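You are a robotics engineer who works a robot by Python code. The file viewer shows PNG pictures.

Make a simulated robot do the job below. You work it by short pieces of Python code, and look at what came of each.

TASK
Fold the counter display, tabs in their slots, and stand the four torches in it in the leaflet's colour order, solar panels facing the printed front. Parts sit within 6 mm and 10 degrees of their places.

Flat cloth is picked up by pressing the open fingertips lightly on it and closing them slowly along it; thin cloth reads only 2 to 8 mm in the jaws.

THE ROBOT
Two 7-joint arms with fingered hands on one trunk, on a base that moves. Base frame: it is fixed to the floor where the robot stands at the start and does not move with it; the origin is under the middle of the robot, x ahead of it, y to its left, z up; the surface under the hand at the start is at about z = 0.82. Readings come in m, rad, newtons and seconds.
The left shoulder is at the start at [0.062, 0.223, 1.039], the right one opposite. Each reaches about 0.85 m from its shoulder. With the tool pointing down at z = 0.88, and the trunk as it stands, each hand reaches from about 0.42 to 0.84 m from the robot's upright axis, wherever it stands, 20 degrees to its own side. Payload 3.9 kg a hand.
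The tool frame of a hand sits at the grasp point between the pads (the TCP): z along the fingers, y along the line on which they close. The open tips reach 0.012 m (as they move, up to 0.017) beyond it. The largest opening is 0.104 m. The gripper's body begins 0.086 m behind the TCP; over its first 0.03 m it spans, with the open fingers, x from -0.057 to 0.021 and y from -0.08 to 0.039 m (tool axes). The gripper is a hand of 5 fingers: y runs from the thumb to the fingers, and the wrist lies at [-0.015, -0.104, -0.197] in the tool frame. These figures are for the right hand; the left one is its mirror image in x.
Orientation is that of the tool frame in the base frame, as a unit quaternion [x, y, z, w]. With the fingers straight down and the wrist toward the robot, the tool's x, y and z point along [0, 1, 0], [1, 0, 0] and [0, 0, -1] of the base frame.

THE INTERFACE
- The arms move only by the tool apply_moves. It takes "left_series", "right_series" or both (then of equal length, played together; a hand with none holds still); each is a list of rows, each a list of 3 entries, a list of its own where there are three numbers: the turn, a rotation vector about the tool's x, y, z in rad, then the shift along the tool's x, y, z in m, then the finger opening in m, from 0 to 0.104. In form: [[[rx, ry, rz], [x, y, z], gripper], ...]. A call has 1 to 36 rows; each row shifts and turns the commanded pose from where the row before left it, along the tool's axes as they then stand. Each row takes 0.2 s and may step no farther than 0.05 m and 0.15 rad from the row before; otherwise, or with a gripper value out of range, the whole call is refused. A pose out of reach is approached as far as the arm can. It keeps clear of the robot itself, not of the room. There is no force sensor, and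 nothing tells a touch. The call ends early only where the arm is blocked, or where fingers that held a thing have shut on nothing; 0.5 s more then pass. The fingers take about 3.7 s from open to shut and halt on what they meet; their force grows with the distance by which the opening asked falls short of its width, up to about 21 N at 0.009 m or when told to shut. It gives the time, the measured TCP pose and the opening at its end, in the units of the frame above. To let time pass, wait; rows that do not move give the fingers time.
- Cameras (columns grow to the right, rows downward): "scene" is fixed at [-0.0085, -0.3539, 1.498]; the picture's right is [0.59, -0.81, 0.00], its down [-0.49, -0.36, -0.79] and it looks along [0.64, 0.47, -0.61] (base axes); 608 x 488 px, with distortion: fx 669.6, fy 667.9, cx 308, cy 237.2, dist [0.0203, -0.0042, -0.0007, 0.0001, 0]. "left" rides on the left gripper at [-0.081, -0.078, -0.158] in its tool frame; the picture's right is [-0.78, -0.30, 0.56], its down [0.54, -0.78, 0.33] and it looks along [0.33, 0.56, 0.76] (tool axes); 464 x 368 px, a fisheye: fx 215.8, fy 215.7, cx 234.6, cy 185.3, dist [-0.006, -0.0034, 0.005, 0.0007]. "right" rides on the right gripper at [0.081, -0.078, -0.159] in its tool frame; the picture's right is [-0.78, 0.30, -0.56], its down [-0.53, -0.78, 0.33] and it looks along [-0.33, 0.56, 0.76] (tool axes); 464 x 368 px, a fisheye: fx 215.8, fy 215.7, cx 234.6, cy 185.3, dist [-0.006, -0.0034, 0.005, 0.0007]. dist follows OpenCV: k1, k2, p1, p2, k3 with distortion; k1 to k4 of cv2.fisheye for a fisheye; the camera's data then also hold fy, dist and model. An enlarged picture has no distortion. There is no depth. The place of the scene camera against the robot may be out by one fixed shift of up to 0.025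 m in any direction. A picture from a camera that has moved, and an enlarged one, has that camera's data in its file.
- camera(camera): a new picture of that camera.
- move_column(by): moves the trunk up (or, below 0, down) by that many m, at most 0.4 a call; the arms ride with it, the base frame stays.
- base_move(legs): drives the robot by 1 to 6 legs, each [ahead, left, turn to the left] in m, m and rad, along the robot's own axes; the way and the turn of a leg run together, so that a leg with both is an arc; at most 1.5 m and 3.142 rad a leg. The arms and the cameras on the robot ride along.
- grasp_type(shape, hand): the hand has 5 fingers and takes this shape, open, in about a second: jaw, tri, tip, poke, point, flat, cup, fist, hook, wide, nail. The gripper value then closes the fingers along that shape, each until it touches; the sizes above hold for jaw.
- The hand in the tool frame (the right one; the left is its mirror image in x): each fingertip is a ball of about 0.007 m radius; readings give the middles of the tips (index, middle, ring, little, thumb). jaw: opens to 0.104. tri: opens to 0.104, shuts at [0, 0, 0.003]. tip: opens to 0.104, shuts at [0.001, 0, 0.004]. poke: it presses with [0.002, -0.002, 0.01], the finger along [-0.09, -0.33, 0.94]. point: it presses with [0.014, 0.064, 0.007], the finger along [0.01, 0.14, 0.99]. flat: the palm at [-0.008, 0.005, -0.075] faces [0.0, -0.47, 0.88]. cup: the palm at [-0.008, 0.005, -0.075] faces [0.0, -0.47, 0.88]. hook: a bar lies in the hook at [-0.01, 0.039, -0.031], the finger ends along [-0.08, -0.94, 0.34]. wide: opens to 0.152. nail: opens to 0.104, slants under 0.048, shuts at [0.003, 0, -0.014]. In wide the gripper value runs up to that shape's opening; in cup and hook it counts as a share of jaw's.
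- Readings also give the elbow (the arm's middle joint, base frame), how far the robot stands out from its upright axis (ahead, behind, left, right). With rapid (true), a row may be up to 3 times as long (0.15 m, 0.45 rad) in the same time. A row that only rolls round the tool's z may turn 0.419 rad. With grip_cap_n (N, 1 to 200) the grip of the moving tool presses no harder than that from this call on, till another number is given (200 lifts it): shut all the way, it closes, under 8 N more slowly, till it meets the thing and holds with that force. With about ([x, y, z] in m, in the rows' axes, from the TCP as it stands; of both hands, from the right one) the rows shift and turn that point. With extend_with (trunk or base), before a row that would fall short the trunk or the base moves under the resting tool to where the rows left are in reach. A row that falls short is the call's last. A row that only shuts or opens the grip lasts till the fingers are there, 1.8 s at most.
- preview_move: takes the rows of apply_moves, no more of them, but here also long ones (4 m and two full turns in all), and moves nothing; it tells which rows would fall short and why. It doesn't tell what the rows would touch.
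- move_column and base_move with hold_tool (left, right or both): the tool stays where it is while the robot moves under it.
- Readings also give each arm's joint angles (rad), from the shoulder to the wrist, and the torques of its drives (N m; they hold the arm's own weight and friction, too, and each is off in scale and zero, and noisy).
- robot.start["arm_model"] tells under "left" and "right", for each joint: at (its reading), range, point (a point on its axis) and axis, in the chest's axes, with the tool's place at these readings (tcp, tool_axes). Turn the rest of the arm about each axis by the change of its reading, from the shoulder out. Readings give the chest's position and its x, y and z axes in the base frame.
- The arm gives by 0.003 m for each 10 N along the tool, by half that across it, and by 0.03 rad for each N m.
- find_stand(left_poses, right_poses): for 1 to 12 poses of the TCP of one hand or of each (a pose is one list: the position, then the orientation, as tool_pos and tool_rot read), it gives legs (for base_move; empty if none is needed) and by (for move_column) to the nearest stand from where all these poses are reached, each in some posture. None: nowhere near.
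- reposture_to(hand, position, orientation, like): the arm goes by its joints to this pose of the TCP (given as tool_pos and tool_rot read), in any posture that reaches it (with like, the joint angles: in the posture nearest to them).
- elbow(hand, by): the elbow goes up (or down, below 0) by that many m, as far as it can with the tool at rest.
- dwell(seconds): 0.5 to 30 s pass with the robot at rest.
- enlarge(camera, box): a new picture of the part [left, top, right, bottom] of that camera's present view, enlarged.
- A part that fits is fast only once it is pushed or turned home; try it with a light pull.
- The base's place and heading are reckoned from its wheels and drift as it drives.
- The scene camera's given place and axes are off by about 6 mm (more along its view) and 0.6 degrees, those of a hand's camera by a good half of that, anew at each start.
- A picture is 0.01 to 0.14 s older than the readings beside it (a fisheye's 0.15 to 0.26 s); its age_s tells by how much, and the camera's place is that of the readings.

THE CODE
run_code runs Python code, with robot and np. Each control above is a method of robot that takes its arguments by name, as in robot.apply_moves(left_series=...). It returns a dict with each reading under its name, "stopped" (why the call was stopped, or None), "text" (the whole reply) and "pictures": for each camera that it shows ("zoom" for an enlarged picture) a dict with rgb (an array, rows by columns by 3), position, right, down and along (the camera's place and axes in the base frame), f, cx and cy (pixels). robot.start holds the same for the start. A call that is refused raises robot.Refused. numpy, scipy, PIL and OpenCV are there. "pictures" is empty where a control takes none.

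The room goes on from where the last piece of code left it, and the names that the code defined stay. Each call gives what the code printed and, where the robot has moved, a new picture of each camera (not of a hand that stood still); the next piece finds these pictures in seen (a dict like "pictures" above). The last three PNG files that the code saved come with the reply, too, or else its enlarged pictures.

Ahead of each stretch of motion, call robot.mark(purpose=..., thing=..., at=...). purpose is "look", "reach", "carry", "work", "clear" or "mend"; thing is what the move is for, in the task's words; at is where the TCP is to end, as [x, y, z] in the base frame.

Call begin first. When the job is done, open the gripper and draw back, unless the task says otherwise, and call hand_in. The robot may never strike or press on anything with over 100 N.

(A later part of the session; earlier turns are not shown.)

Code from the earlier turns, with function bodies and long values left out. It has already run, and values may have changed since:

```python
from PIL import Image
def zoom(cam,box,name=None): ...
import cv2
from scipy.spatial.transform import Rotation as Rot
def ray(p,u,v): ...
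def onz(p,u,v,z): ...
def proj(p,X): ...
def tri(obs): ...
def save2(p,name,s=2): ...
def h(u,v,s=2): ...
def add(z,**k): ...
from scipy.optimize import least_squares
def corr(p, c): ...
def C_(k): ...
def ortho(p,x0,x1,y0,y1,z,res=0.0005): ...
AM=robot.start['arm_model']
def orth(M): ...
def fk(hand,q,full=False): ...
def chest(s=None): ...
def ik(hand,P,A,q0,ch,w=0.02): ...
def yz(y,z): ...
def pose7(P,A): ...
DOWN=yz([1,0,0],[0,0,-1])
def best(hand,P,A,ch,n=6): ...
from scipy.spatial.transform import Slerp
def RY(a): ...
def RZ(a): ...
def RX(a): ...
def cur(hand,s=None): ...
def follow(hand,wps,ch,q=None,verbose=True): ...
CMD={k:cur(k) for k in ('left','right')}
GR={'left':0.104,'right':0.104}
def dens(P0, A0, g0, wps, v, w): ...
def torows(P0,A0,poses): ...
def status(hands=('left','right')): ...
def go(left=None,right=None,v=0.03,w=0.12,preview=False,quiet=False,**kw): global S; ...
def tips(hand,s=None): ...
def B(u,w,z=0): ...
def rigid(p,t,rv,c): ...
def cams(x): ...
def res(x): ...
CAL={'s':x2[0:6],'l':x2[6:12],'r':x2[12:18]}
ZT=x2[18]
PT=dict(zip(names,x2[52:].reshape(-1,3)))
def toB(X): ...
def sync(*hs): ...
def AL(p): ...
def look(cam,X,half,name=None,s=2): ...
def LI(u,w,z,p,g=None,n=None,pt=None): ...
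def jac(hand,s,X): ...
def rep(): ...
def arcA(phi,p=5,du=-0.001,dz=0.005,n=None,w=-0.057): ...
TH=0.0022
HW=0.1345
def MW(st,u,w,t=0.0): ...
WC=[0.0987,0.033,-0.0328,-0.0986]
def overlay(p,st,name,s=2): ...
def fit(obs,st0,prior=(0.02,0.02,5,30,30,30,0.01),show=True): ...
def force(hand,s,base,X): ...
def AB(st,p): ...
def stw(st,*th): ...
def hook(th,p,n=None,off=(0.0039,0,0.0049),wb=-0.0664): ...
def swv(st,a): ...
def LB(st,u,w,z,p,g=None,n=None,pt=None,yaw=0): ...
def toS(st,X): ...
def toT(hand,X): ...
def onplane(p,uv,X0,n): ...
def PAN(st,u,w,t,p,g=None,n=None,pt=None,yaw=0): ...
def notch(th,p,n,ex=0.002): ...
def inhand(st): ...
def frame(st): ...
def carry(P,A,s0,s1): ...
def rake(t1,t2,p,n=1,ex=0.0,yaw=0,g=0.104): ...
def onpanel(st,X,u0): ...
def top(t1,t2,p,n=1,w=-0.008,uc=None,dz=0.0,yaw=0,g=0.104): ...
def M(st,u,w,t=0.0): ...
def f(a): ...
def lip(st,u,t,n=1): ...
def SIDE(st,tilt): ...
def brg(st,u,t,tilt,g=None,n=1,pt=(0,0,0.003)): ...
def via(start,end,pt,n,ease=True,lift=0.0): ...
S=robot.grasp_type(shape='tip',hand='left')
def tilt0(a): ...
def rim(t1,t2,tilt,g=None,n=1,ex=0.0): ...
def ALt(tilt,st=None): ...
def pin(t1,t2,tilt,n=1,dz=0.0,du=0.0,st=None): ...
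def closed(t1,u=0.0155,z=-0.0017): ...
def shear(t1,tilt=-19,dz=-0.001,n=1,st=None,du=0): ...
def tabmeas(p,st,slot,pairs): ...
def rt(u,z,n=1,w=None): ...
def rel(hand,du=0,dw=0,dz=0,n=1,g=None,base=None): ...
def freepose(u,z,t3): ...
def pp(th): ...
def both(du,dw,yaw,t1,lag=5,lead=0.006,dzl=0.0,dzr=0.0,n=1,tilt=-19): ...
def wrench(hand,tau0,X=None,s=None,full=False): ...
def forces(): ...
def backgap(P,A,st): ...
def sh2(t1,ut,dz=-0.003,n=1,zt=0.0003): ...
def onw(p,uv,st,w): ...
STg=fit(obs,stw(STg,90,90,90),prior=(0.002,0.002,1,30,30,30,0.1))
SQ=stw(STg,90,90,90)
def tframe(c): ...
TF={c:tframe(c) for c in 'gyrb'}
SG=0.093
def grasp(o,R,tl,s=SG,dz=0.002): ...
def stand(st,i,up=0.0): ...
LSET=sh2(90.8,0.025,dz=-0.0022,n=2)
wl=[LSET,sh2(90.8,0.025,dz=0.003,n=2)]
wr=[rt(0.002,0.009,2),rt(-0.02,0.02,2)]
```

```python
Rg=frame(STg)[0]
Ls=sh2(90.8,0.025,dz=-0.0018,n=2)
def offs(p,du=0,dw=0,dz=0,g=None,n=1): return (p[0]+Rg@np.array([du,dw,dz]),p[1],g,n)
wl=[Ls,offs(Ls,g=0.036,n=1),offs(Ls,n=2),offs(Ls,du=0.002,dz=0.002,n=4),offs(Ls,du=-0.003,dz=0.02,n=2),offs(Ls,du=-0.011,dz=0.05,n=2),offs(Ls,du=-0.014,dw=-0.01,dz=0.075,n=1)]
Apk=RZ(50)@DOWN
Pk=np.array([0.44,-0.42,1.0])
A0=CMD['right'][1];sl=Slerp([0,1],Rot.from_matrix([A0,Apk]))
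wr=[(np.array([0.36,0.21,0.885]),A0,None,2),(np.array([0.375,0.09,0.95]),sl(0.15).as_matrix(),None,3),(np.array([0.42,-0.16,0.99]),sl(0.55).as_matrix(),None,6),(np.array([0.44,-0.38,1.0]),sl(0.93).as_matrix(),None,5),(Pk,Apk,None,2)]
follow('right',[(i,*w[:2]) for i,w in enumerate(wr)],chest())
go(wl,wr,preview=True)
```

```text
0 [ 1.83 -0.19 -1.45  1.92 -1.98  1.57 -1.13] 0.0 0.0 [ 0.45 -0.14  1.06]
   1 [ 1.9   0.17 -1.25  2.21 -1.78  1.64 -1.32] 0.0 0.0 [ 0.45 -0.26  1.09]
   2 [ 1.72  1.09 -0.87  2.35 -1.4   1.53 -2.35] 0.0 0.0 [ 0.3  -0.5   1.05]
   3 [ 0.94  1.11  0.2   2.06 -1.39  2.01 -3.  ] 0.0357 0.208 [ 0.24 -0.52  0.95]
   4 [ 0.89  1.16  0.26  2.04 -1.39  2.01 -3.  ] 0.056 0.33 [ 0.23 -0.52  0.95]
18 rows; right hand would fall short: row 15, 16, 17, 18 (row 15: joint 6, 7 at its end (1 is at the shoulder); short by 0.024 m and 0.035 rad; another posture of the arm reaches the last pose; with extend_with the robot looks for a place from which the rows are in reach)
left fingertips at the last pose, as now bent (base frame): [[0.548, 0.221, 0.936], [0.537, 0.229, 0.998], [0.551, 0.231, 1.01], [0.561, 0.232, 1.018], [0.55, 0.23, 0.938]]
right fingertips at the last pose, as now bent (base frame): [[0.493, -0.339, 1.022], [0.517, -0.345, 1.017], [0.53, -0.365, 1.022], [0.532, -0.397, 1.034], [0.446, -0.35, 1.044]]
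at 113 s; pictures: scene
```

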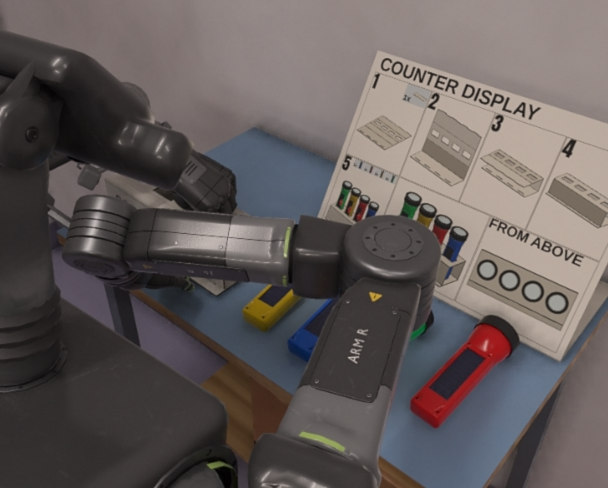

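```python
Pk=np.array([0.46,-0.38,0.99])
tg=MW(SQ,0.22,0.03)
for a,b_,hd in [(0,10,15),(15,15,20),(25,20,25),(20,25,35),(30,20,10),(10,30,30),(25,35,45)]:
    A=RX(a)@RY(-b_)@RZ(hd)@DOWN;sl=Slerp([0,1],Rot.from_matrix([A0,A]))
    w=[(np.array([0.36,0.21,0.885]),A0),(np.array([0.375,0.09,0.95]),sl(0.15).as_matrix()),(np.array([0.43,-0.16,0.985]),sl(0.6).as_matrix()),(Pk,A)]
    q=follow('right',[(i,*x) for i,x in enumerate(w)],chest(),verbose=False)
    cam=Pk+A@[0.081,-0.078,-0.159];d=A.T@(tg-cam);d/=np.linalg.norm(d)
    al=d@[-0.33,0.56,0.76];x=d@[-0.78,0.30,-0.56];y=d@[-0.53,-0.78,0.33];th=np.arccos(al)
    ch=chest();pts=ch[0]+fk('right',q,True)[2]@ch[1].T
    print((a,b_,hd),q.round(2),'px',(np.array([x,y])/np.hypot(x,y)*th*216+[235,185]).round(),'elbow',pts[3].round(2),'wrist',pts[5].round(2))
```

```text
(0, 10, 15) [ 1.73  1.79 -1.05  2.24 -1.48  1.17 -2.89] px [36. -7.] elbow [ 0.08 -0.54  1.05] wrist [ 0.33 -0.42  1.17]
(15, 15, 20) [ 2.97  1.96 -2.09  2.18 -1.45  1.33 -3.  ] px [41. 53.] elbow [ 0.1  -0.53  0.93] wrist [ 0.32 -0.47  1.14]
(25, 20, 25) [ 2.97  2.07 -2.08  2.2  -1.42  1.24 -3.  ] px [45. 89.] elbow [ 0.09 -0.52  0.9 ] wrist [ 0.31 -0.48  1.11]
(20, 25, 35) [ 0.21  0.99  0.87  2.28 -1.57  1.47 -3.  ] px [69. 61.] elbow [ 0.15 -0.5   0.87] wrist [ 0.3  -0.45  1.13]
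(30, 20, 10) [ 0.37  0.79  0.88  2.21 -1.66  1.68 -2.78] px [  8. 134.] elbow [ 0.18 -0.46  0.82] wrist [ 0.3  -0.48  1.1 ]
(10, 30, 30) [-1.15  1.15  1.71  2.41 -1.61  0.73 -3.  ] px [60. 29.] elbow [ 0.02 -0.53  1.01] wrist [ 0.29 -0.42  1.11]
(25, 35, 45) [-1.15  1.08  1.56  2.45 -1.7   0.43 -3.  ] px [74. 71.] elbow [-0.   -0.52  1.01] wrist [ 0.28 -0.42  1.07]
at 113 s; pictures: none, as the robot has not moved
```

```python
Pk=np.array([0.48,-0.40,0.97]);Apk=RZ(-25)@RY(-10)@DOWN;sl=Slerp([0,1],Rot.from_matrix([A0,Apk]))
wr=[(np.array([0.36,0.21,0.885]),A0,None,2),(np.array([0.38,0.09,0.935]),sl(0.15).as_matrix(),None,3),(np.array([0.445,-0.16,0.965]),sl(0.58).as_matrix(),None,6),(np.array([0.475,-0.36,0.97]),sl(0.93).as_matrix(),None,5),(Pk,Apk,None,2)]
follow('right',[(i,*w[:2]) for i,w in enumerate(wr)],chest())
pv=go(wl,wr,preview=True)
if 'every row is in reach' in pv['text']:
    robot.mark(purpose='clear',thing='counter display',at=[float(v) for v in wl[-1][0]])
    r=go(wl,wr)
    zs=look('scene',MW(SQ,0.2,-0.02),120,'s.png')
    zl=look('left',MW(SQ,0.24,-0.0),120,'l.png')
    zt=look('scene',np.array([0.56,-0.04,0.85]),150,'t.png')
```

```text
0 [ 1.83 -0.19 -1.45  1.92 -1.98  1.57 -1.13] 0.0 0.0 [ 0.45 -0.14  1.06]
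   1 [ 1.91  0.12 -1.31  2.21 -1.81  1.73 -1.1 ] 0.0 0.0 [ 0.45 -0.24  1.09]
   2 [ 1.93  0.9  -1.18  2.48 -1.74  1.84 -1.44] 0.0 0.0 [ 0.34 -0.47  1.08]
   3 [ 1.86  1.52 -1.19  2.41 -1.95  1.63 -1.94] 0.0 0.0 [ 0.17 -0.55  1.05]
   4 [ 1.84  1.61 -1.2   2.36 -2.    1.56 -2.02] 0.0 0.0 [ 0.14 -0.55  1.05]
18 rows; every row is in reach
left fingertips at the last pose, as now bent (base frame): [[0.548, 0.221, 0.936], [0.537, 0.229, 0.998], [0.551, 0.231, 1.01], [0.561, 0.232, 1.018], [0.55, 0.23, 0.938]]
right fingertips at the last pose, as now bent (base frame): [[0.568, -0.427, 1.009], [0.568, -0.451, 1.005], [0.551, -0.469, 1.009], [0.52, -0.478, 1.017], [0.541, -0.383, 1.024]]
t 117.0
left pos [0.5497 0.2267 0.9398] err mm [ 0.7  1.6 -0.6] rot err [-0.04 -0.1  -0.19] grip 0.0361 
  q [1.278, 1.03, -0.641, 1.953, 1.78, -1.433, -0.84] tau [10.26, 4.03, 6.78, 0.99, 0.27, 0.74, 0.07]
right pos [ 0.4821 -0.4001  0.9658] err mm [ 2.1 -0.1 -4.2] rot err [0.07 0.18 0.24] grip 0.0959 
  q [2.086, 1.642, -1.461, 2.374, -2.014, 1.538, -2.037] tau [6.13, -4.92, 4.37, -0.2, -1.45, -0.36, -0.05]
at 117 s; pictures: scene, right, left, s.png, l.png, t.png
```

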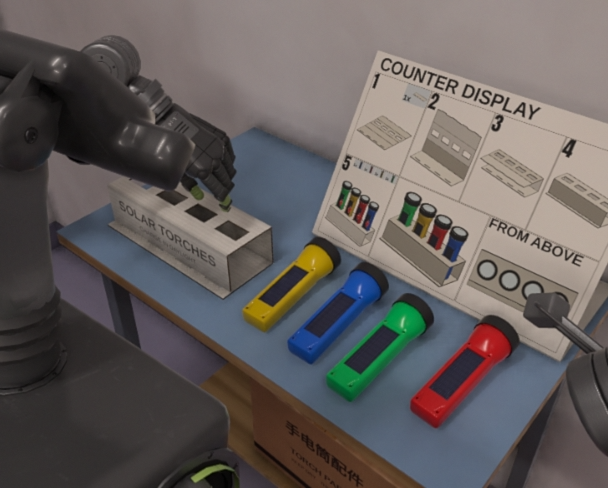

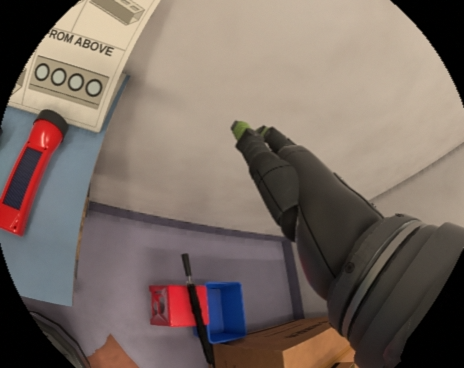

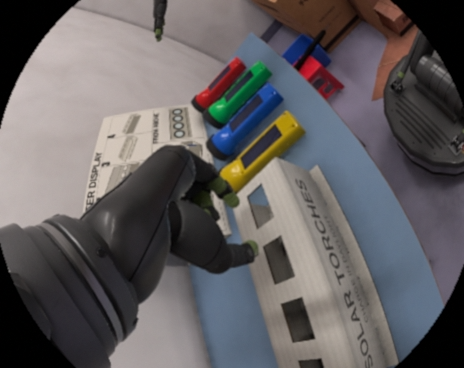

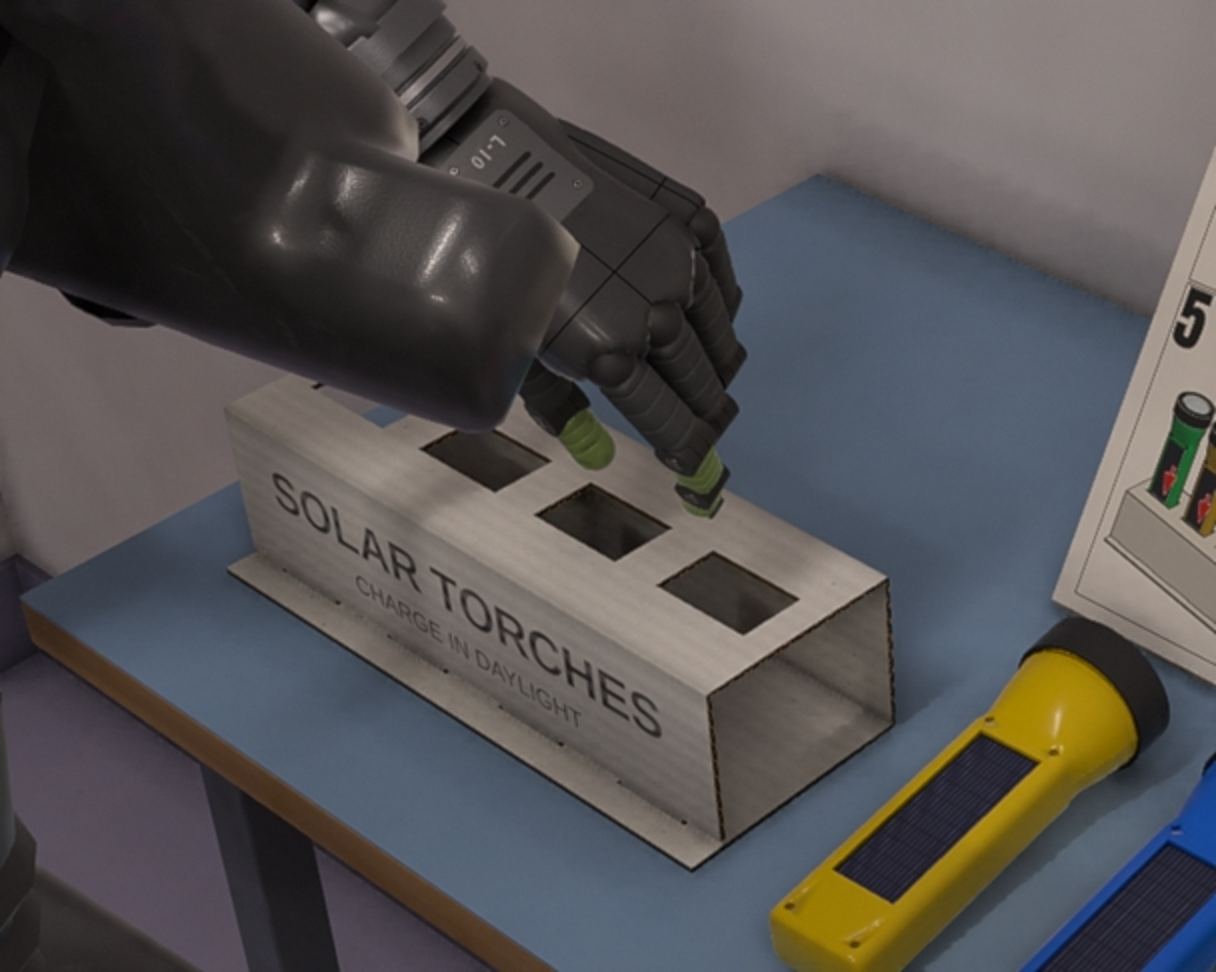

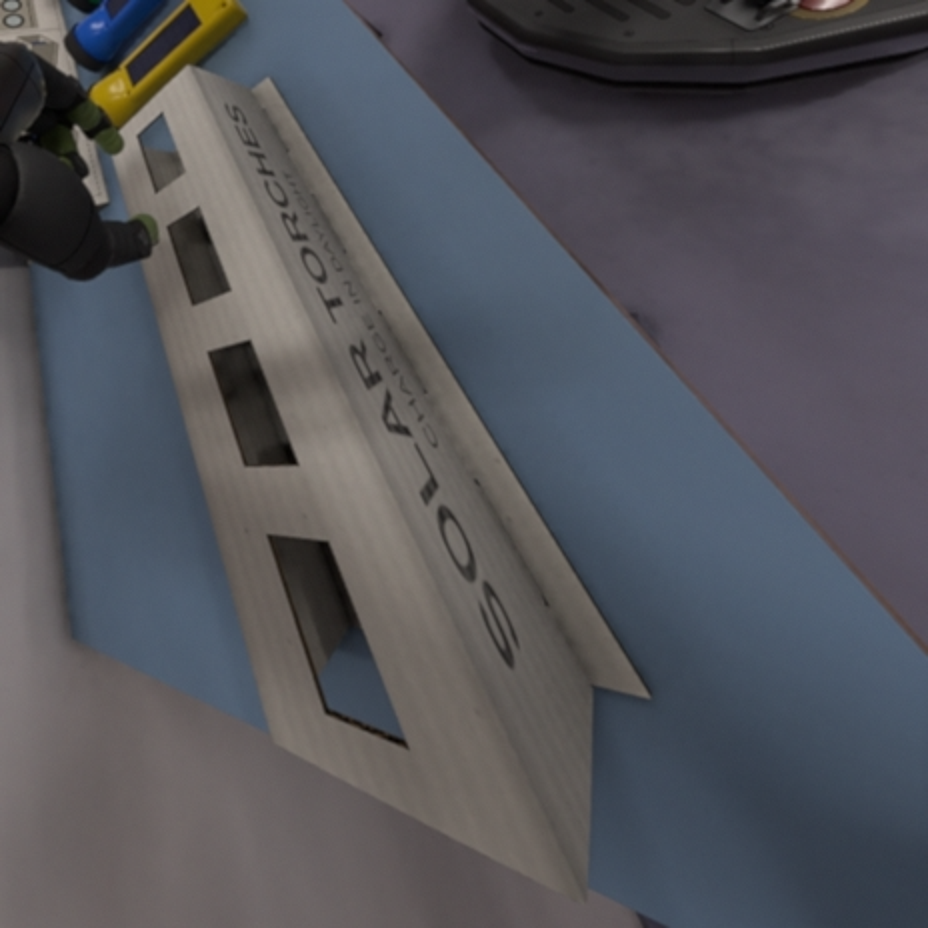

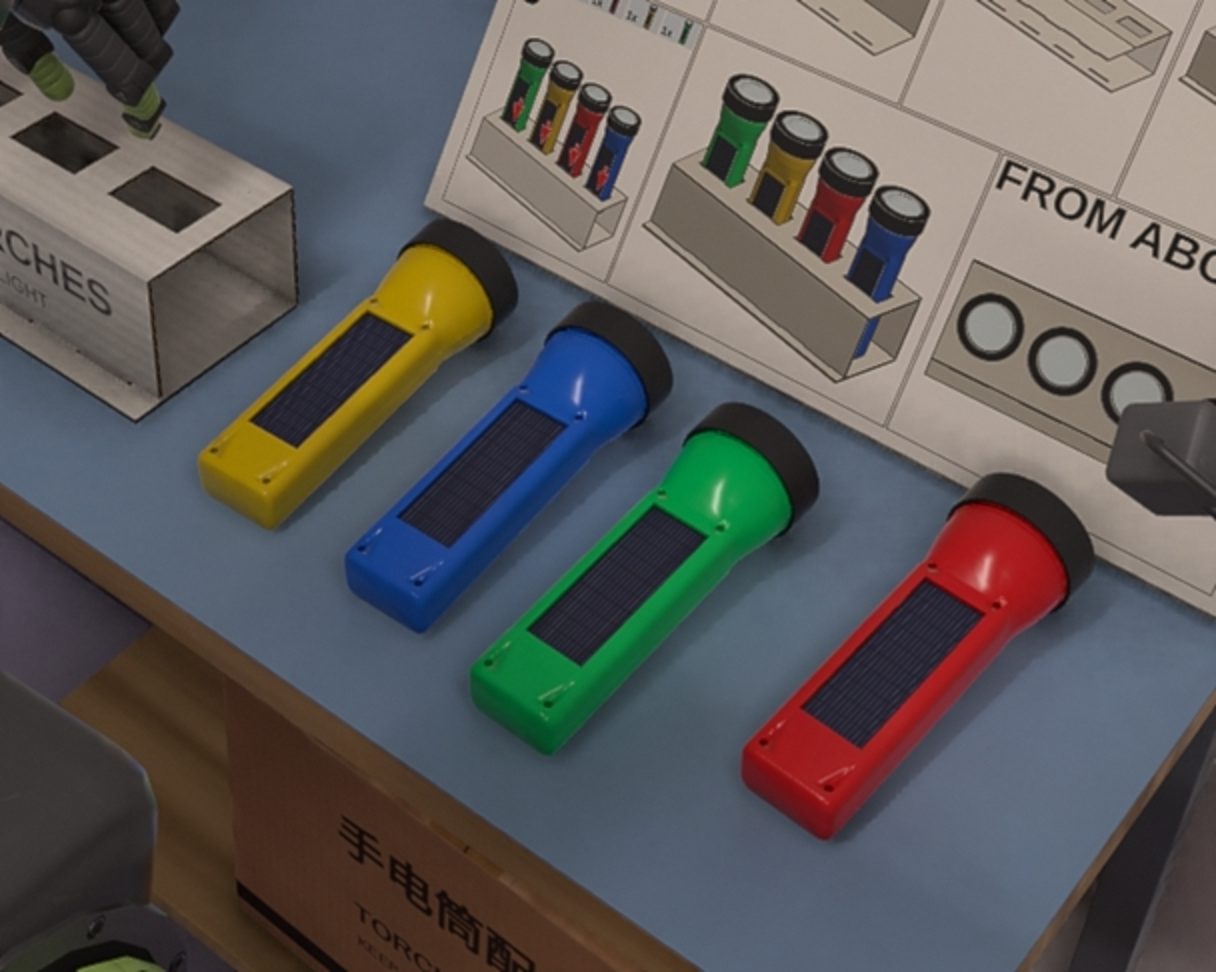

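```python
obs=[(zs,{'cNL':(226,568),'cNR':(692,867),'k3Lo':(225,411),'k3Ro':(707,697),'k2Ro':(889,578),'k1Ro':(894,727),'h2FLo':(419,450),'h2NRo':(552,461),'h2FRo':(495,493),'h3FLo':(533,515),'h3NLo':(590,482),'h3NRo':(672,528),'h3FRo':(615,562),'h4FLo':(656,585),'h4NLo':(713,549),'h4NRo':(800,598),'h4FRo':(744,635)}),
(zl,{'cNL':(652,699),'cNR':(269,77),'k3Ro':(189,65),'k3Lo':(586,903),'k2Lo':(274,742),'h1NRo':(267,534),'h1FRo':(329,541),'h1FLo':(410,750),'h1NLo':(326,713),'h2NRo':(207,352),'h2FRo':(249,340),'h2FLo':(299,465),'h2NLo':(245,467),'h3NRo':(166,227),'h3FRo':(198,206),'h3FLo':(232,291),'h3NLo':(192,306),'h4NRo':(137,136),'h4FRo':(162,112),'h4FLo':(186,173),'h4NLo':(156,194)})]
SD=fit(obs,SQ,prior=(0.02,0.02,5,30,30,30,0.05))
print('hole centres',[M(np.r_[0,0,0,SD[3:6],0],0.22,WC[i],TH) for i in (0,3)])
TW,TT,TLN,HR_=0.040,0.0245,0.170,0.029
def tlines(o,R):
    L=[]
    for s in (0,0.115): L.append([[s,a*TW/2,b*TT/2] for a,b in ((1,1),(1,-1),(-1,-1),(-1,1),(1,1))])
    for a,b in ((1,1),(1,-1),(-1,-1),(-1,1)): L.append([[0,a*TW/2,b*TT/2],[0.115,a*TW/2,b*TT/2]])
    t=np.linspace(0,2*np.pi,33)
    for s in (0.153,TLN): L.append(np.c_[t*0+s,HR_*np.cos(t),HR_*np.sin(t)])
    for s in (0.006,0.1135):
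        for a in (1,-1): L.append(np.c_[s+0.0015*np.cos(t),a*0.0145+0.0015*np.sin(t),t*0+0.012])
    return [o+np.array(l)@R.T for l in L]
def draw(p,lines,name,s=2):
    im=np.array(Image.fromarray(p['rgb']).resize((p['rgb'].shape[1]*s,p['rgb'].shape[0]*s),Image.BICUBIC))
    for X in lines:
        X=np.array(X);ok=(X-p['position'])@p['along']>0.02;uv=(proj(p,X)+.5)*s-.5
        for i in range(len(X)-1):
            if ok[i] and ok[i+1]: cv2.line(im,tuple(int(round(v)) for v in uv[i]),tuple(int(round(v)) for v in uv[i+1]),(255,255,255),1,cv2.LINE_AA)
    Image.fromarray(im).save(name)
draw(zt,sum([tlines(*TF[c][:2]) for c in 'gyrb'],[]),'t.png')
zg=look('scene',TF['g'][0]+[0.085,0,0.01],62,None)
draw(zg,sum([tlines(*TF[c][:2]) for c in 'gb'],[]),'g.png')
```

```text
state [ 0.0278 -0.0003 -0.9603 90.3006 89.8025 90.      0.0031] +- [ 0.0008  0.0007  0.0881  0.2356  0.3757 30.      0.0491] res mm [0.3 0.3 1.5 1.4 1.  0.5 0.5 0.2 0.4 0.4 0.1 0.1 0.3 0.5 0.5 0.3 0.6 0.1 0.7 1.7 1.3 0.9 0.3 0.3 0.3 0.4 0.2 1.1 0.5 0.1 0.3 0.9 0.2 0.3 0.6 0.5 0.5
 0.2]
hole centres [array([0.0592, 0.0987, 0.0703]), array([ 0.0592, -0.0986,  0.0703])]
at 117 s; pictures: t.png, g.png
```

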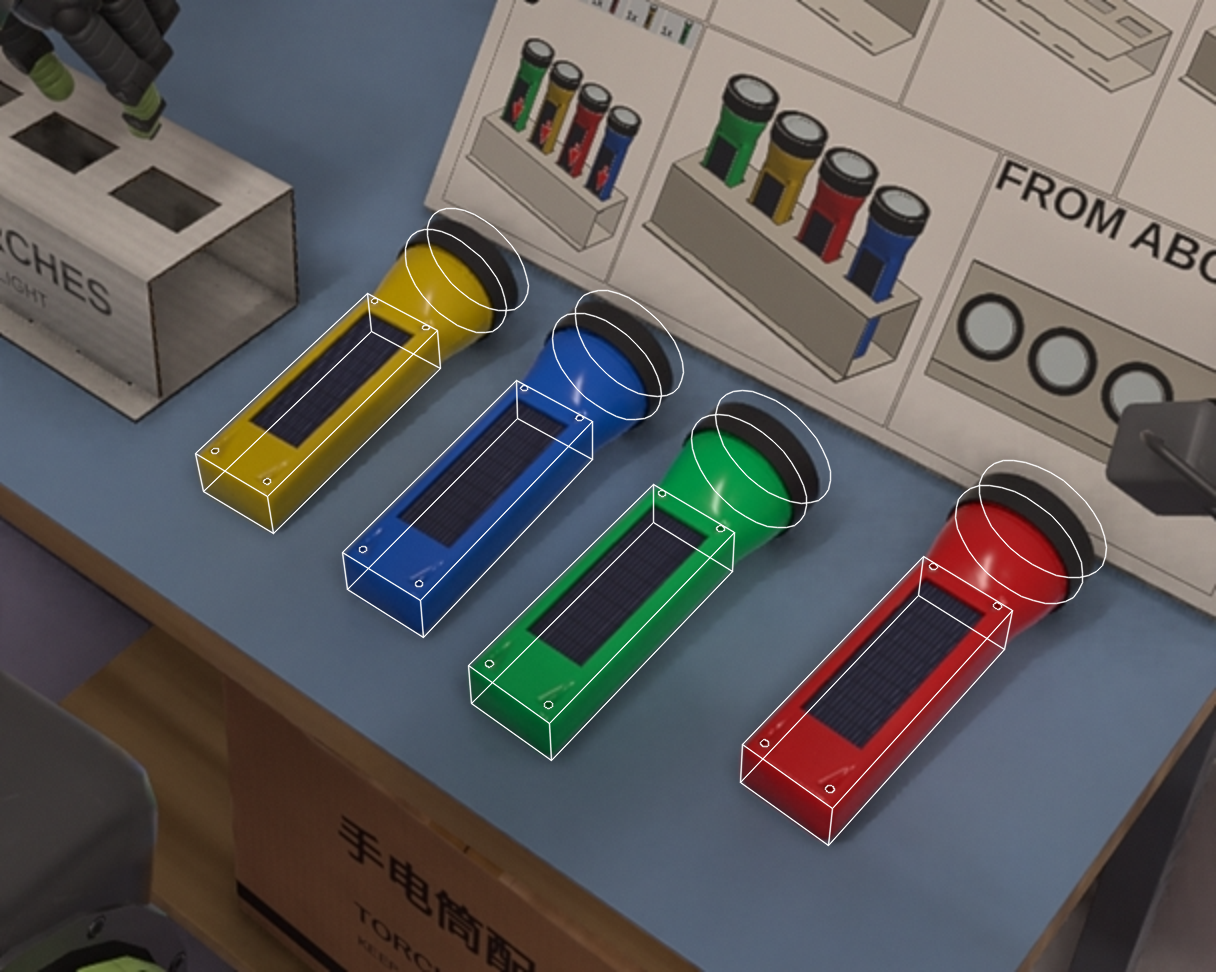

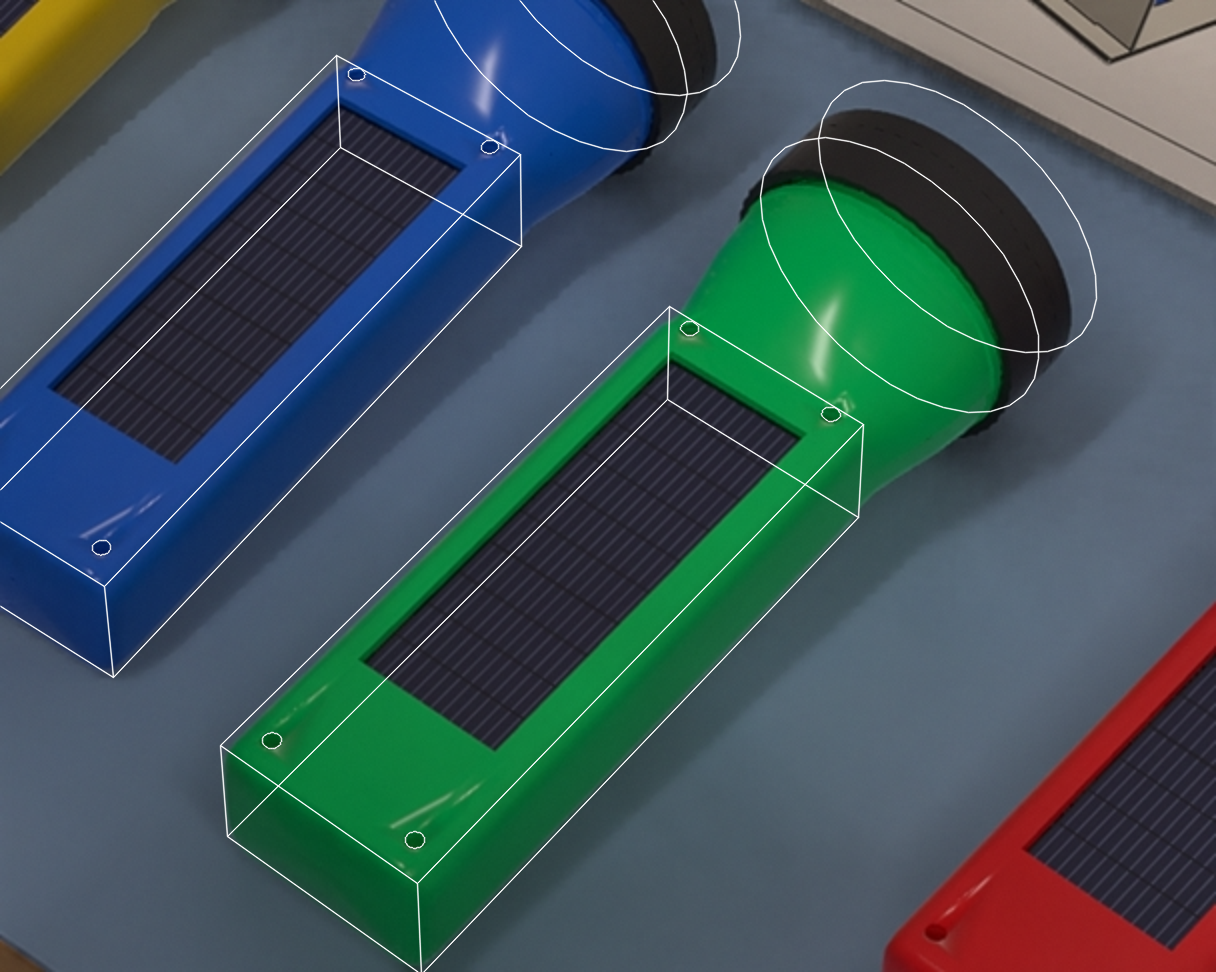

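```python
SD[6]=0;TLN=0.162
o,R=TF['g'][:2]
def onface(p,uv,o,R,z=0.012):
    c,d=ray(p,*h(*uv));c=R.T@(c-o);d=R.T@d;return c+d*(z-c[2])/d[2]
print([onface(zg,uv,o,R) for uv in [(359,660),(495,751),(802,434),(671,357),(272,740),(415,840),(690,329),(831,415)]])
def boxd(X,lo,hi): return np.linalg.norm(np.maximum(0,np.maximum(np.array(lo)-X,X-np.array(hi))))
def obst(X,placed):
    x=toS(SD,X);d={'disp':boxd(x,[0.014,-HW,0],[0.106,HW,0.072])}
    for i in placed:
        r=np.hypot(x[0]-0.059,x[1]-WC[i])
        d['t%d'%i]=min(np.hypot(max(0,r-0.029),max(0,x[2]-TLN,0.135-x[2])),boxd(x,[0.047,WC[i]-0.02,0],[0.071,WC[i]+0.02,0.135]))
    return d
def check(wps,placed=(),held=None,q=None,start=None,show=True):
    P0,A0=(start or CMD['left'])[:2];rows=dens(P0,A0,0.05,wps,0.03,0.12);ch=chest()
    q=np.array(S['left_joint angles']) if q is None else q;best={};we=0;mp=mr=0;dq=0
    for k,(P,A,g) in enumerate(rows):
        mp=max(mp,np.linalg.norm(P-P0));mr=max(mr,np.linalg.norm(Rot.from_matrix(A0.T@A).as_rotvec()));P0,A0=P,A
        q0=q;q,ep,er=ik('left',P,A,q,ch);we=max(we,ep);dq=max(dq,abs(q-q0).max());J=ch[0]+fk('left',q,True)[2]@ch[1].T
        sp=[('upper',J[1]+(J[3]-J[1])*t,0.05) for t in np.linspace(.3,1,5)]+[('elbow',J[3],0.06)]+[('fore',J[3]+(J[5]-J[3])*t,0.042) for t in np.linspace(0,1,9)]+[('wrist',J[5],0.05)]
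        sp+=[('hand',P+A@np.array(v),0.04) for v in ([0.015,-0.07,-0.15],[0.015,-0.035,-0.11],[0.015,0.0,-0.085])]+[('cam',P+A@[-0.081,-0.078,-0.158],0.028)]
        if held is not None: sp+=[('torch',P+A@(held[0]+held[1]@[s,y,0]),r) for s,y,r in ((0.012,0.008,0.014),(0.012,-0.008,0.014),(0.06,0,0.022),(0.1,0,0.022),(0.148,0,0.032))]
        for nm,X,r in sp:
            for ob,d in obst(X,placed).items():
                if d-r<best.get((nm,ob),(0.06,))[0]: best[(nm,ob)]=(round(d-r,3),k)
    if show: print(len(rows),'rows; max step',round(mp,3),round(mr,3),'dq',round(dq,2),'ik err',round(we,4),'q',q.round(2),'elbow',J[3].round(2),'\n  near:',best)
    return q
def curve(keys,n,g=None,ease=0.6):
    # smooth path through key poses (P,A), n rows, eased
    from scipy.interpolate import PchipInterpolator as PI
    Ps=np.array([k[0] for k in keys]);A0=keys[0][1];rv=np.array([Rot.from_matrix(k[1]@A0.T).as_rotvec() for k in keys])
    d=np.maximum(np.linalg.norm(np.diff(Ps,axis=0),axis=1)/0.05,np.linalg.norm(np.diff(rv,axis=0),axis=1)/0.15);t=np.r_[0,np.cumsum(d)];t/=t[-1]
    fp,fr=PI(t,Ps),PI(t,rv);out=[]
    v=np.minimum(1,np.minimum(np.arange(n)+1,n-np.arange(n))/2.6);s=np.cumsum(v)/v.sum()
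    for x in s: out.append((fp(x),Rot.from_rotvec(fr(x)).as_matrix()@A0,g,1))
    return out
TLT=20
Pg,Ag=grasp(*TF['g'][:2],TLT)
pre=(Pg+[0.003,0,0.045],Ag)
mid=(np.array([0.55,0.06,0.945]),Slerp([0,1],Rot.from_matrix([CMD['left'][1],Ag]))(0.6).as_matrix())
wl=curve([CMD['left'],mid,(Pg+[0.005,0.012,0.075],Ag),pre],10,0.068)
q=check(wl+[(Pg,Ag,None,2)])
go(wl+[(Pg,Ag,None,2)],preview=True)
```

```text
[array([0.0265, 0.0137, 0.012 ]), array([ 0.0266, -0.0138,  0.012 ]), array([ 0.1071, -0.0134,  0.012 ]), array([0.1066, 0.0131, 0.012 ]), array([0.0061, 0.0145, 0.012 ]), array([ 0.006 , -0.0146,  0.012 ]), array([0.1134, 0.0143, 0.012 ]), array([ 0.1133, -0.0147,  0.012 ])]
12 rows; max step 0.044 0.092 dq 0.14 ik err 0.0 q [ 1.42  0.16 -1.07  1.31  1.68 -1.48 -0.53] elbow [0.44 0.26 0.94] 
  near: {('elbow', 'disp'): (np.float64(0.029), 11), ('upper', 'disp'): (np.float64(0.039), 11), ('fore', 'disp'): (np.float64(0.036), 11)}
12 rows; every row is in reach
left fingertips at the last pose, as now bent (base frame): [[0.541, -0.098, 0.84], [0.565, -0.071, 0.887], [0.582, -0.07, 0.891], [0.595, -0.07, 0.895], [0.546, -0.047, 0.841]]
at 117 s; pictures: scene
```

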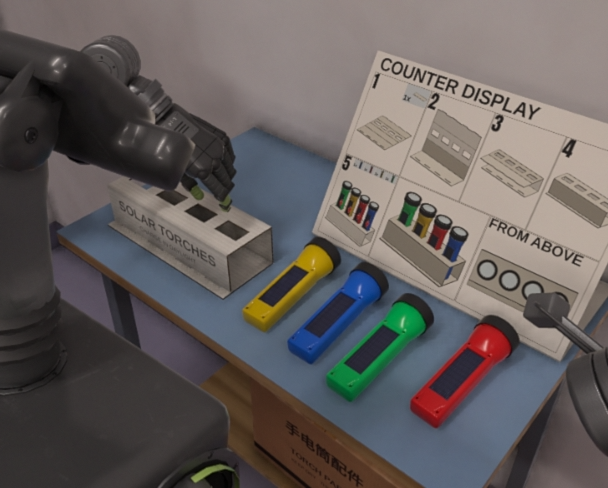

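```python
robot.mark(purpose='reach',thing='green torch',at=[float(v) for v in Pg])
S=robot.grasp_type(shape='jaw',hand='left');GR['left']=0.104
r=go(wl)
print(S['left_elbow'],S['left_fingertips'])
o,R=TF['g'][:2]
zl=look('left',o+R@[0.07,0,0],90,None);draw(zl,tlines(o,R),'l.png')
zs=look('scene',Pg+[0,0.1,0.03],170,'s.png')
```

```text
t 120.4
left pos [ 0.5459 -0.0726  0.8898] err mm [-1.7  1.1  0.1] rot err [ 0.09  0.1  -0.3 ] grip 0.0666 
  q [1.52, 0.143, -1.045, 1.33, 1.721, -1.531, -0.45] tau [15.24, -0.22, 7.1, 2.93, 0.48, 0.64, 0.08]
[0.4516, 0.2521, 0.9682] [[-0.006, 0.0415, 0.0032], [0.011, 0.0408, 0.0041], [0.0268, 0.0415, -0.0002], [0.0428, 0.0437, -0.0131], [0.0001, -0.0429, 0.0032]]
at 120 s; pictures: scene, left, l.png, s.png
```

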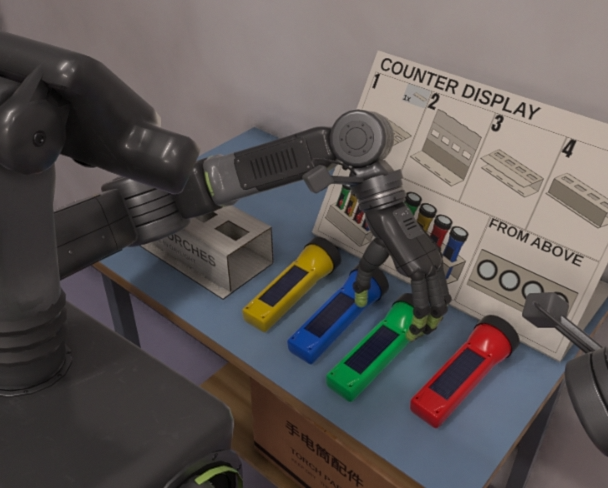

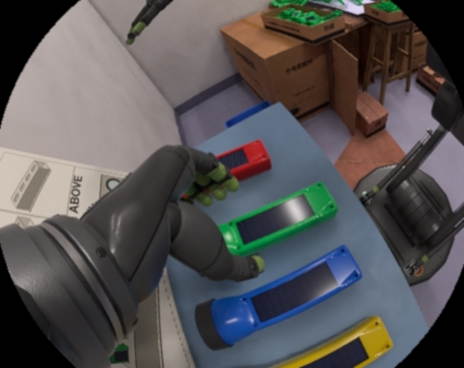

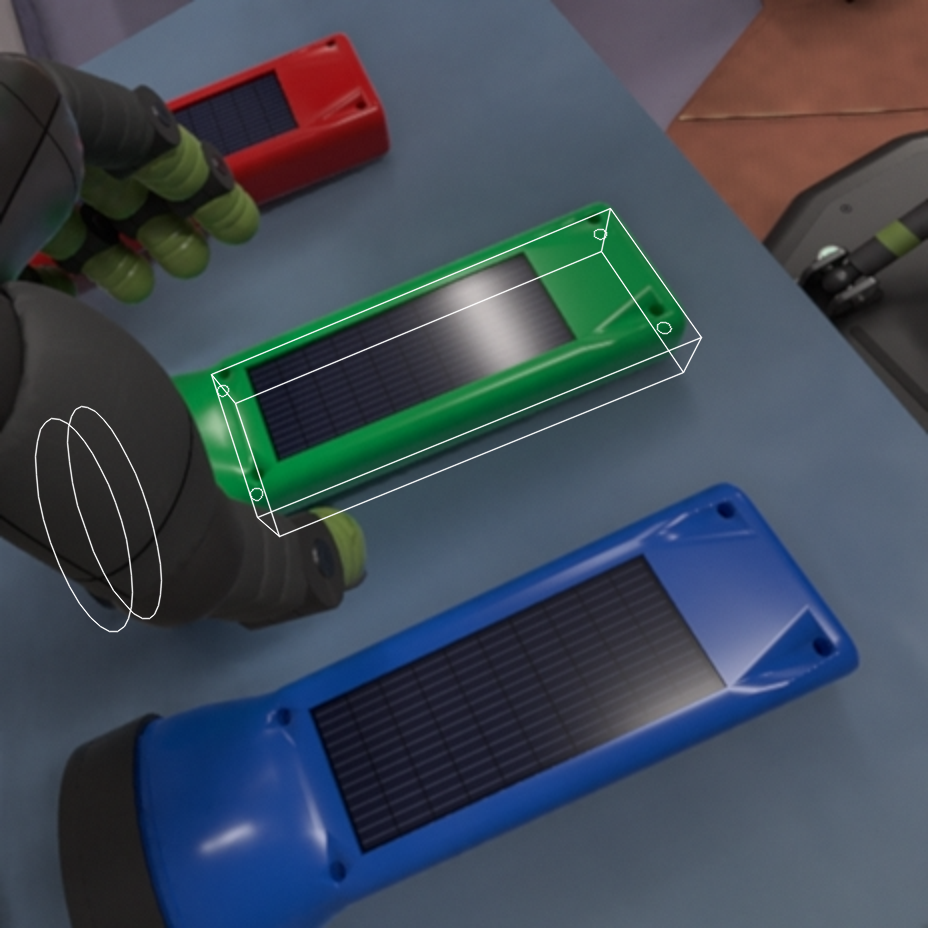

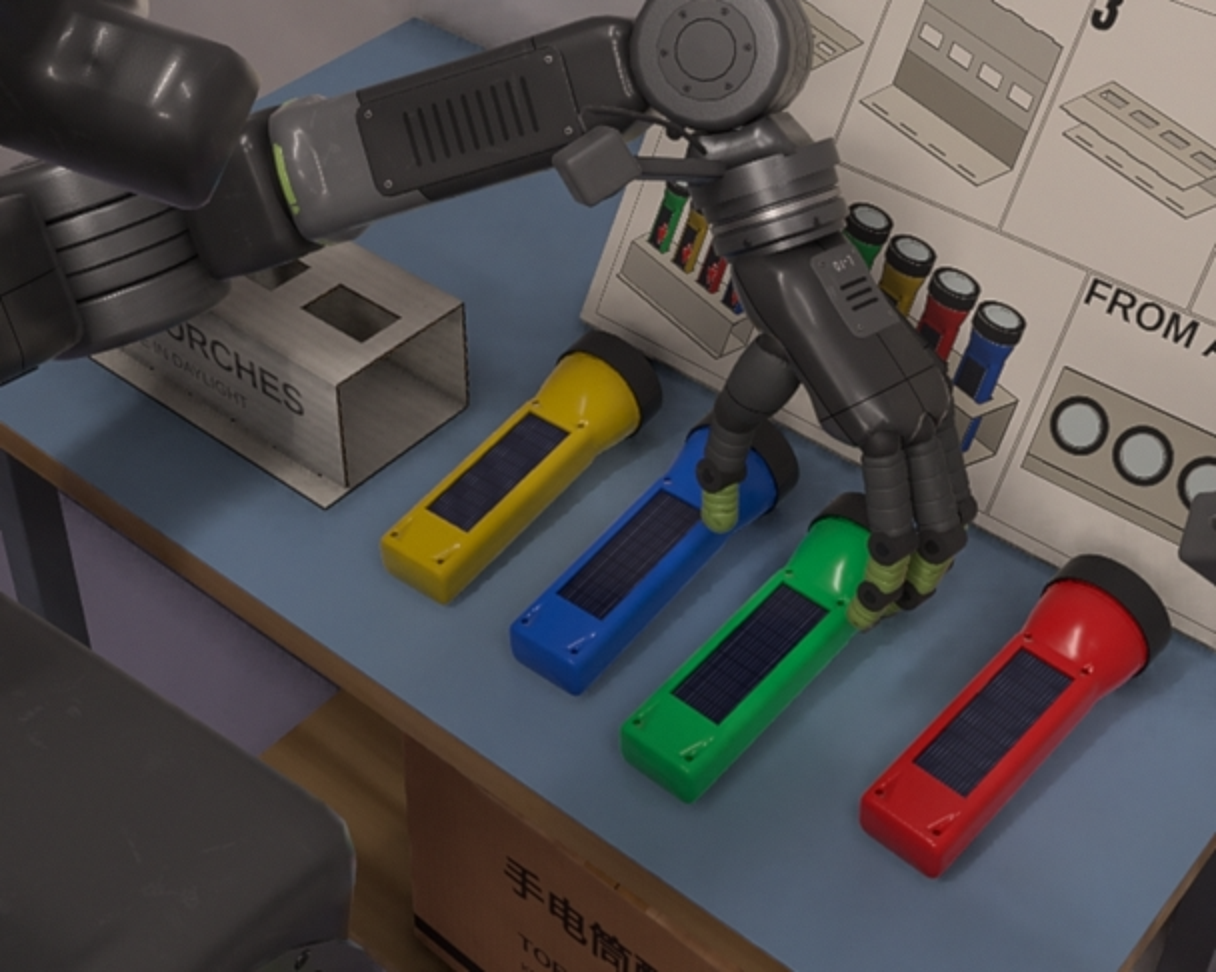

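```python
TP={'TL':[0.006,0.0145,0.012],'TR':[0.006,-0.0145,0.012],'HL':[0.1134,0.0145,0.012],'HR':[0.1134,-0.0145,0.012],
    'pTL':[0.0266,0.0137,0.012],'pTR':[0.0266,-0.0137,0.012],'pHL':[0.1068,0.0135,0.012],'pHR':[0.1068,-0.0135,0.012]}
zl2=look('left',o+R@[0.07,0,0],90,None)
print(np.abs(zl2['rgb'].astype(float)-zl['rgb']).mean(),zl2['position'],zl['position'])
def shiftfit(p,items):
    def f(x):
        r=[]
        for X,uv in items:
            c,d=ray(p,*h(*uv));r+=list(np.cross(X+x-c,d))
        return np.array(r)*1000
    s=least_squares(f,np.zeros(3),x_scale=0.001);return s.x,np.linalg.norm(s.fun.reshape(-1,3),axis=1).round(1)
W=lambda c,k:TF[c][0]+TF[c][1]@TP[k]
print(shiftfit(zl,[(W('g','TL'),(656,309)),(W('g','TR'),(594,219)),(W('g','HR'),(225,374)),(W('g','HL'),(256,470)),(W('b','TR'),(724,510)),(W('b','TL'),(822,647)),(W('b','HR'),(281,717)),(W('b','HL'),(336,872))]))
zs=look('scene',CMD['left'][0],55,None)
t=np.linspace(0,2*np.pi,25)
def balls(p,pts,r=0.007): return [X+r*(np.outer(np.cos(t),p['right'])+np.outer(np.sin(t),p['down'])) for X in pts]
draw(zs,balls(zs,tips('left'))+tlines(o,R),'s.png')
draw(zl2,balls(zl2,tips('left'))+tlines(o,R),'l.png')
print(CAL)
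```

```text
5.411498587990487 [0.5153 0.0075 1.0629] [0.5153 0.0075 1.0629]
(array([-0.0018, -0.0053, -0.0017]), array([0.1, 0.2, 0.6, 0.6, 0.3, 0.1, 0.4, 0.2]))
{'s': array([ 0.0003,  0.0021,  0.0185, -0.0134,  0.0008, -0.0087]), 'l': array([-0.0021,  0.0007, -0.0004,  0.0016,  0.0025, -0.0011]), 'r': array([ 0.0017,  0.    , -0.0041, -0.0014,  0.0035,  0.0008])}
at 120 s; pictures: s.png, l.png
```

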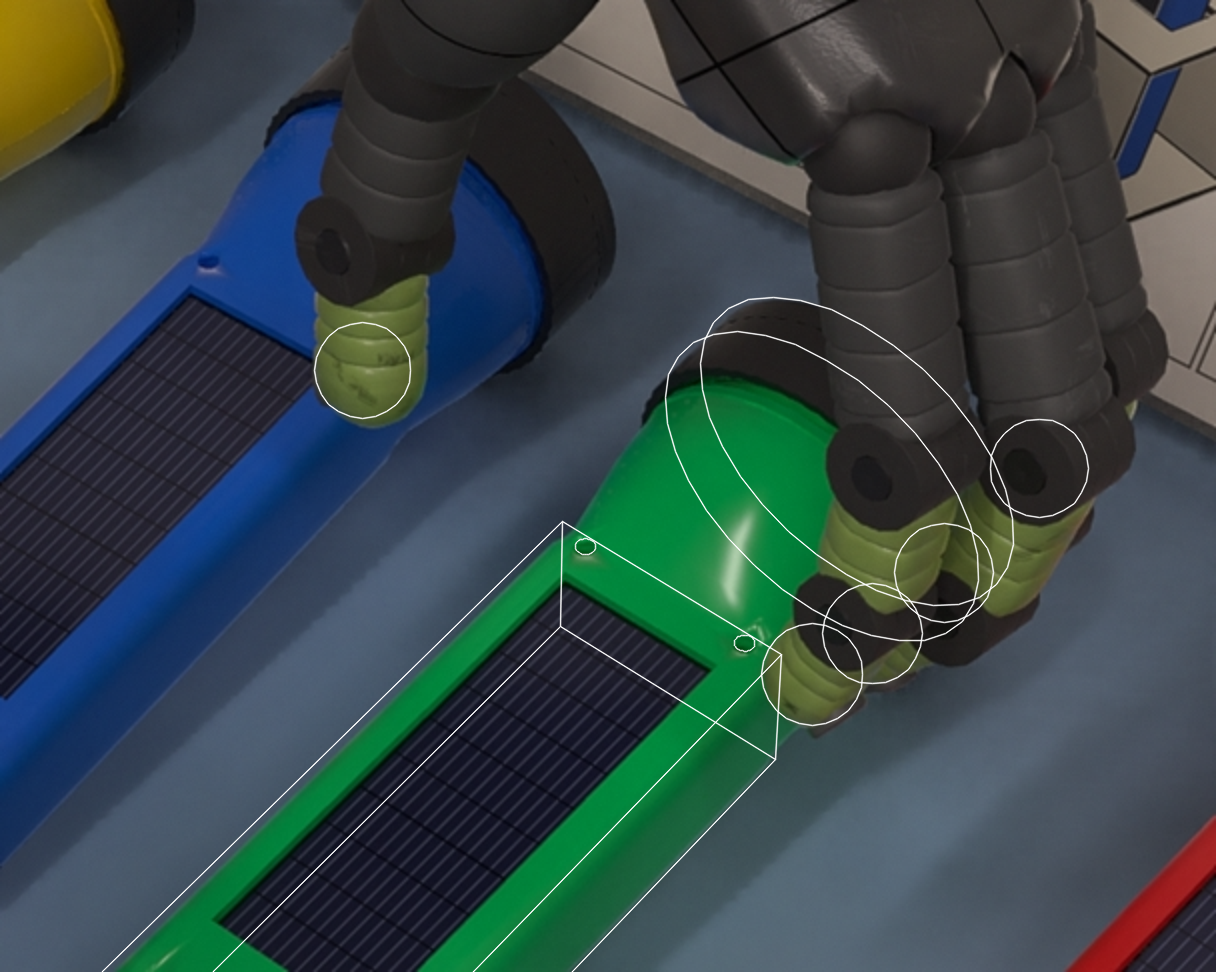

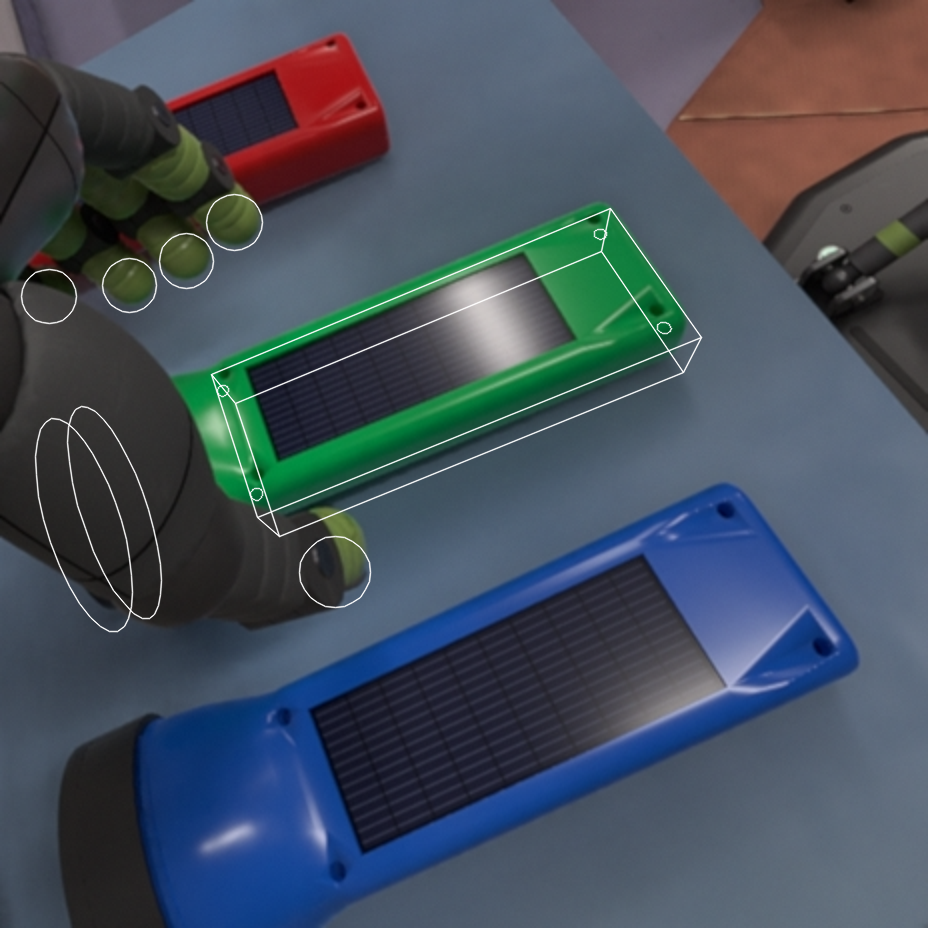

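```python
OFFP=np.array([0,-0.003,-0.001])
wl=[(Pg+OFFP+[0.001,0,0.015],Ag,0.064,2),(Pg+OFFP,Ag,0.058,2),(None,None,0.0,1)]
robot.mark(purpose='reach',thing='green torch',at=[float(v) for v in Pg+OFFP])
r=go(wl)
print(S['left_elbow'],S['left_fingertips'])
zl=look('left',o+R@[0.06,0,0],90,None);draw(zl,tlines(o,R),'l.png')
zs=look('scene',Pg,70,None);draw(zs,tlines(o,R),'s.png')
```

```text
t 123.2
left pos [ 0.5432 -0.0763  0.843 ] err mm [-1.4  0.4 -0.7] rot err [ 0.1   0.1  -0.19] grip 0.0351 
  q [1.435, 0.154, -1.075, 1.351, 1.667, -1.477, -0.487] tau [15.47, -0.55, 7.32, 3.09, 0.69, 0.53, 0.05]
[0.444, 0.2547, 0.9414] [[-0.0051, 0.025, 0.0022], [0.011, 0.0236, 0.0041], [0.0278, 0.0217, -0.0005], [0.0429, 0.0243, -0.0126], [-0.0015, -0.0272, 0.0029]]
at 123 s; pictures: scene, left, l.png, s.png
```

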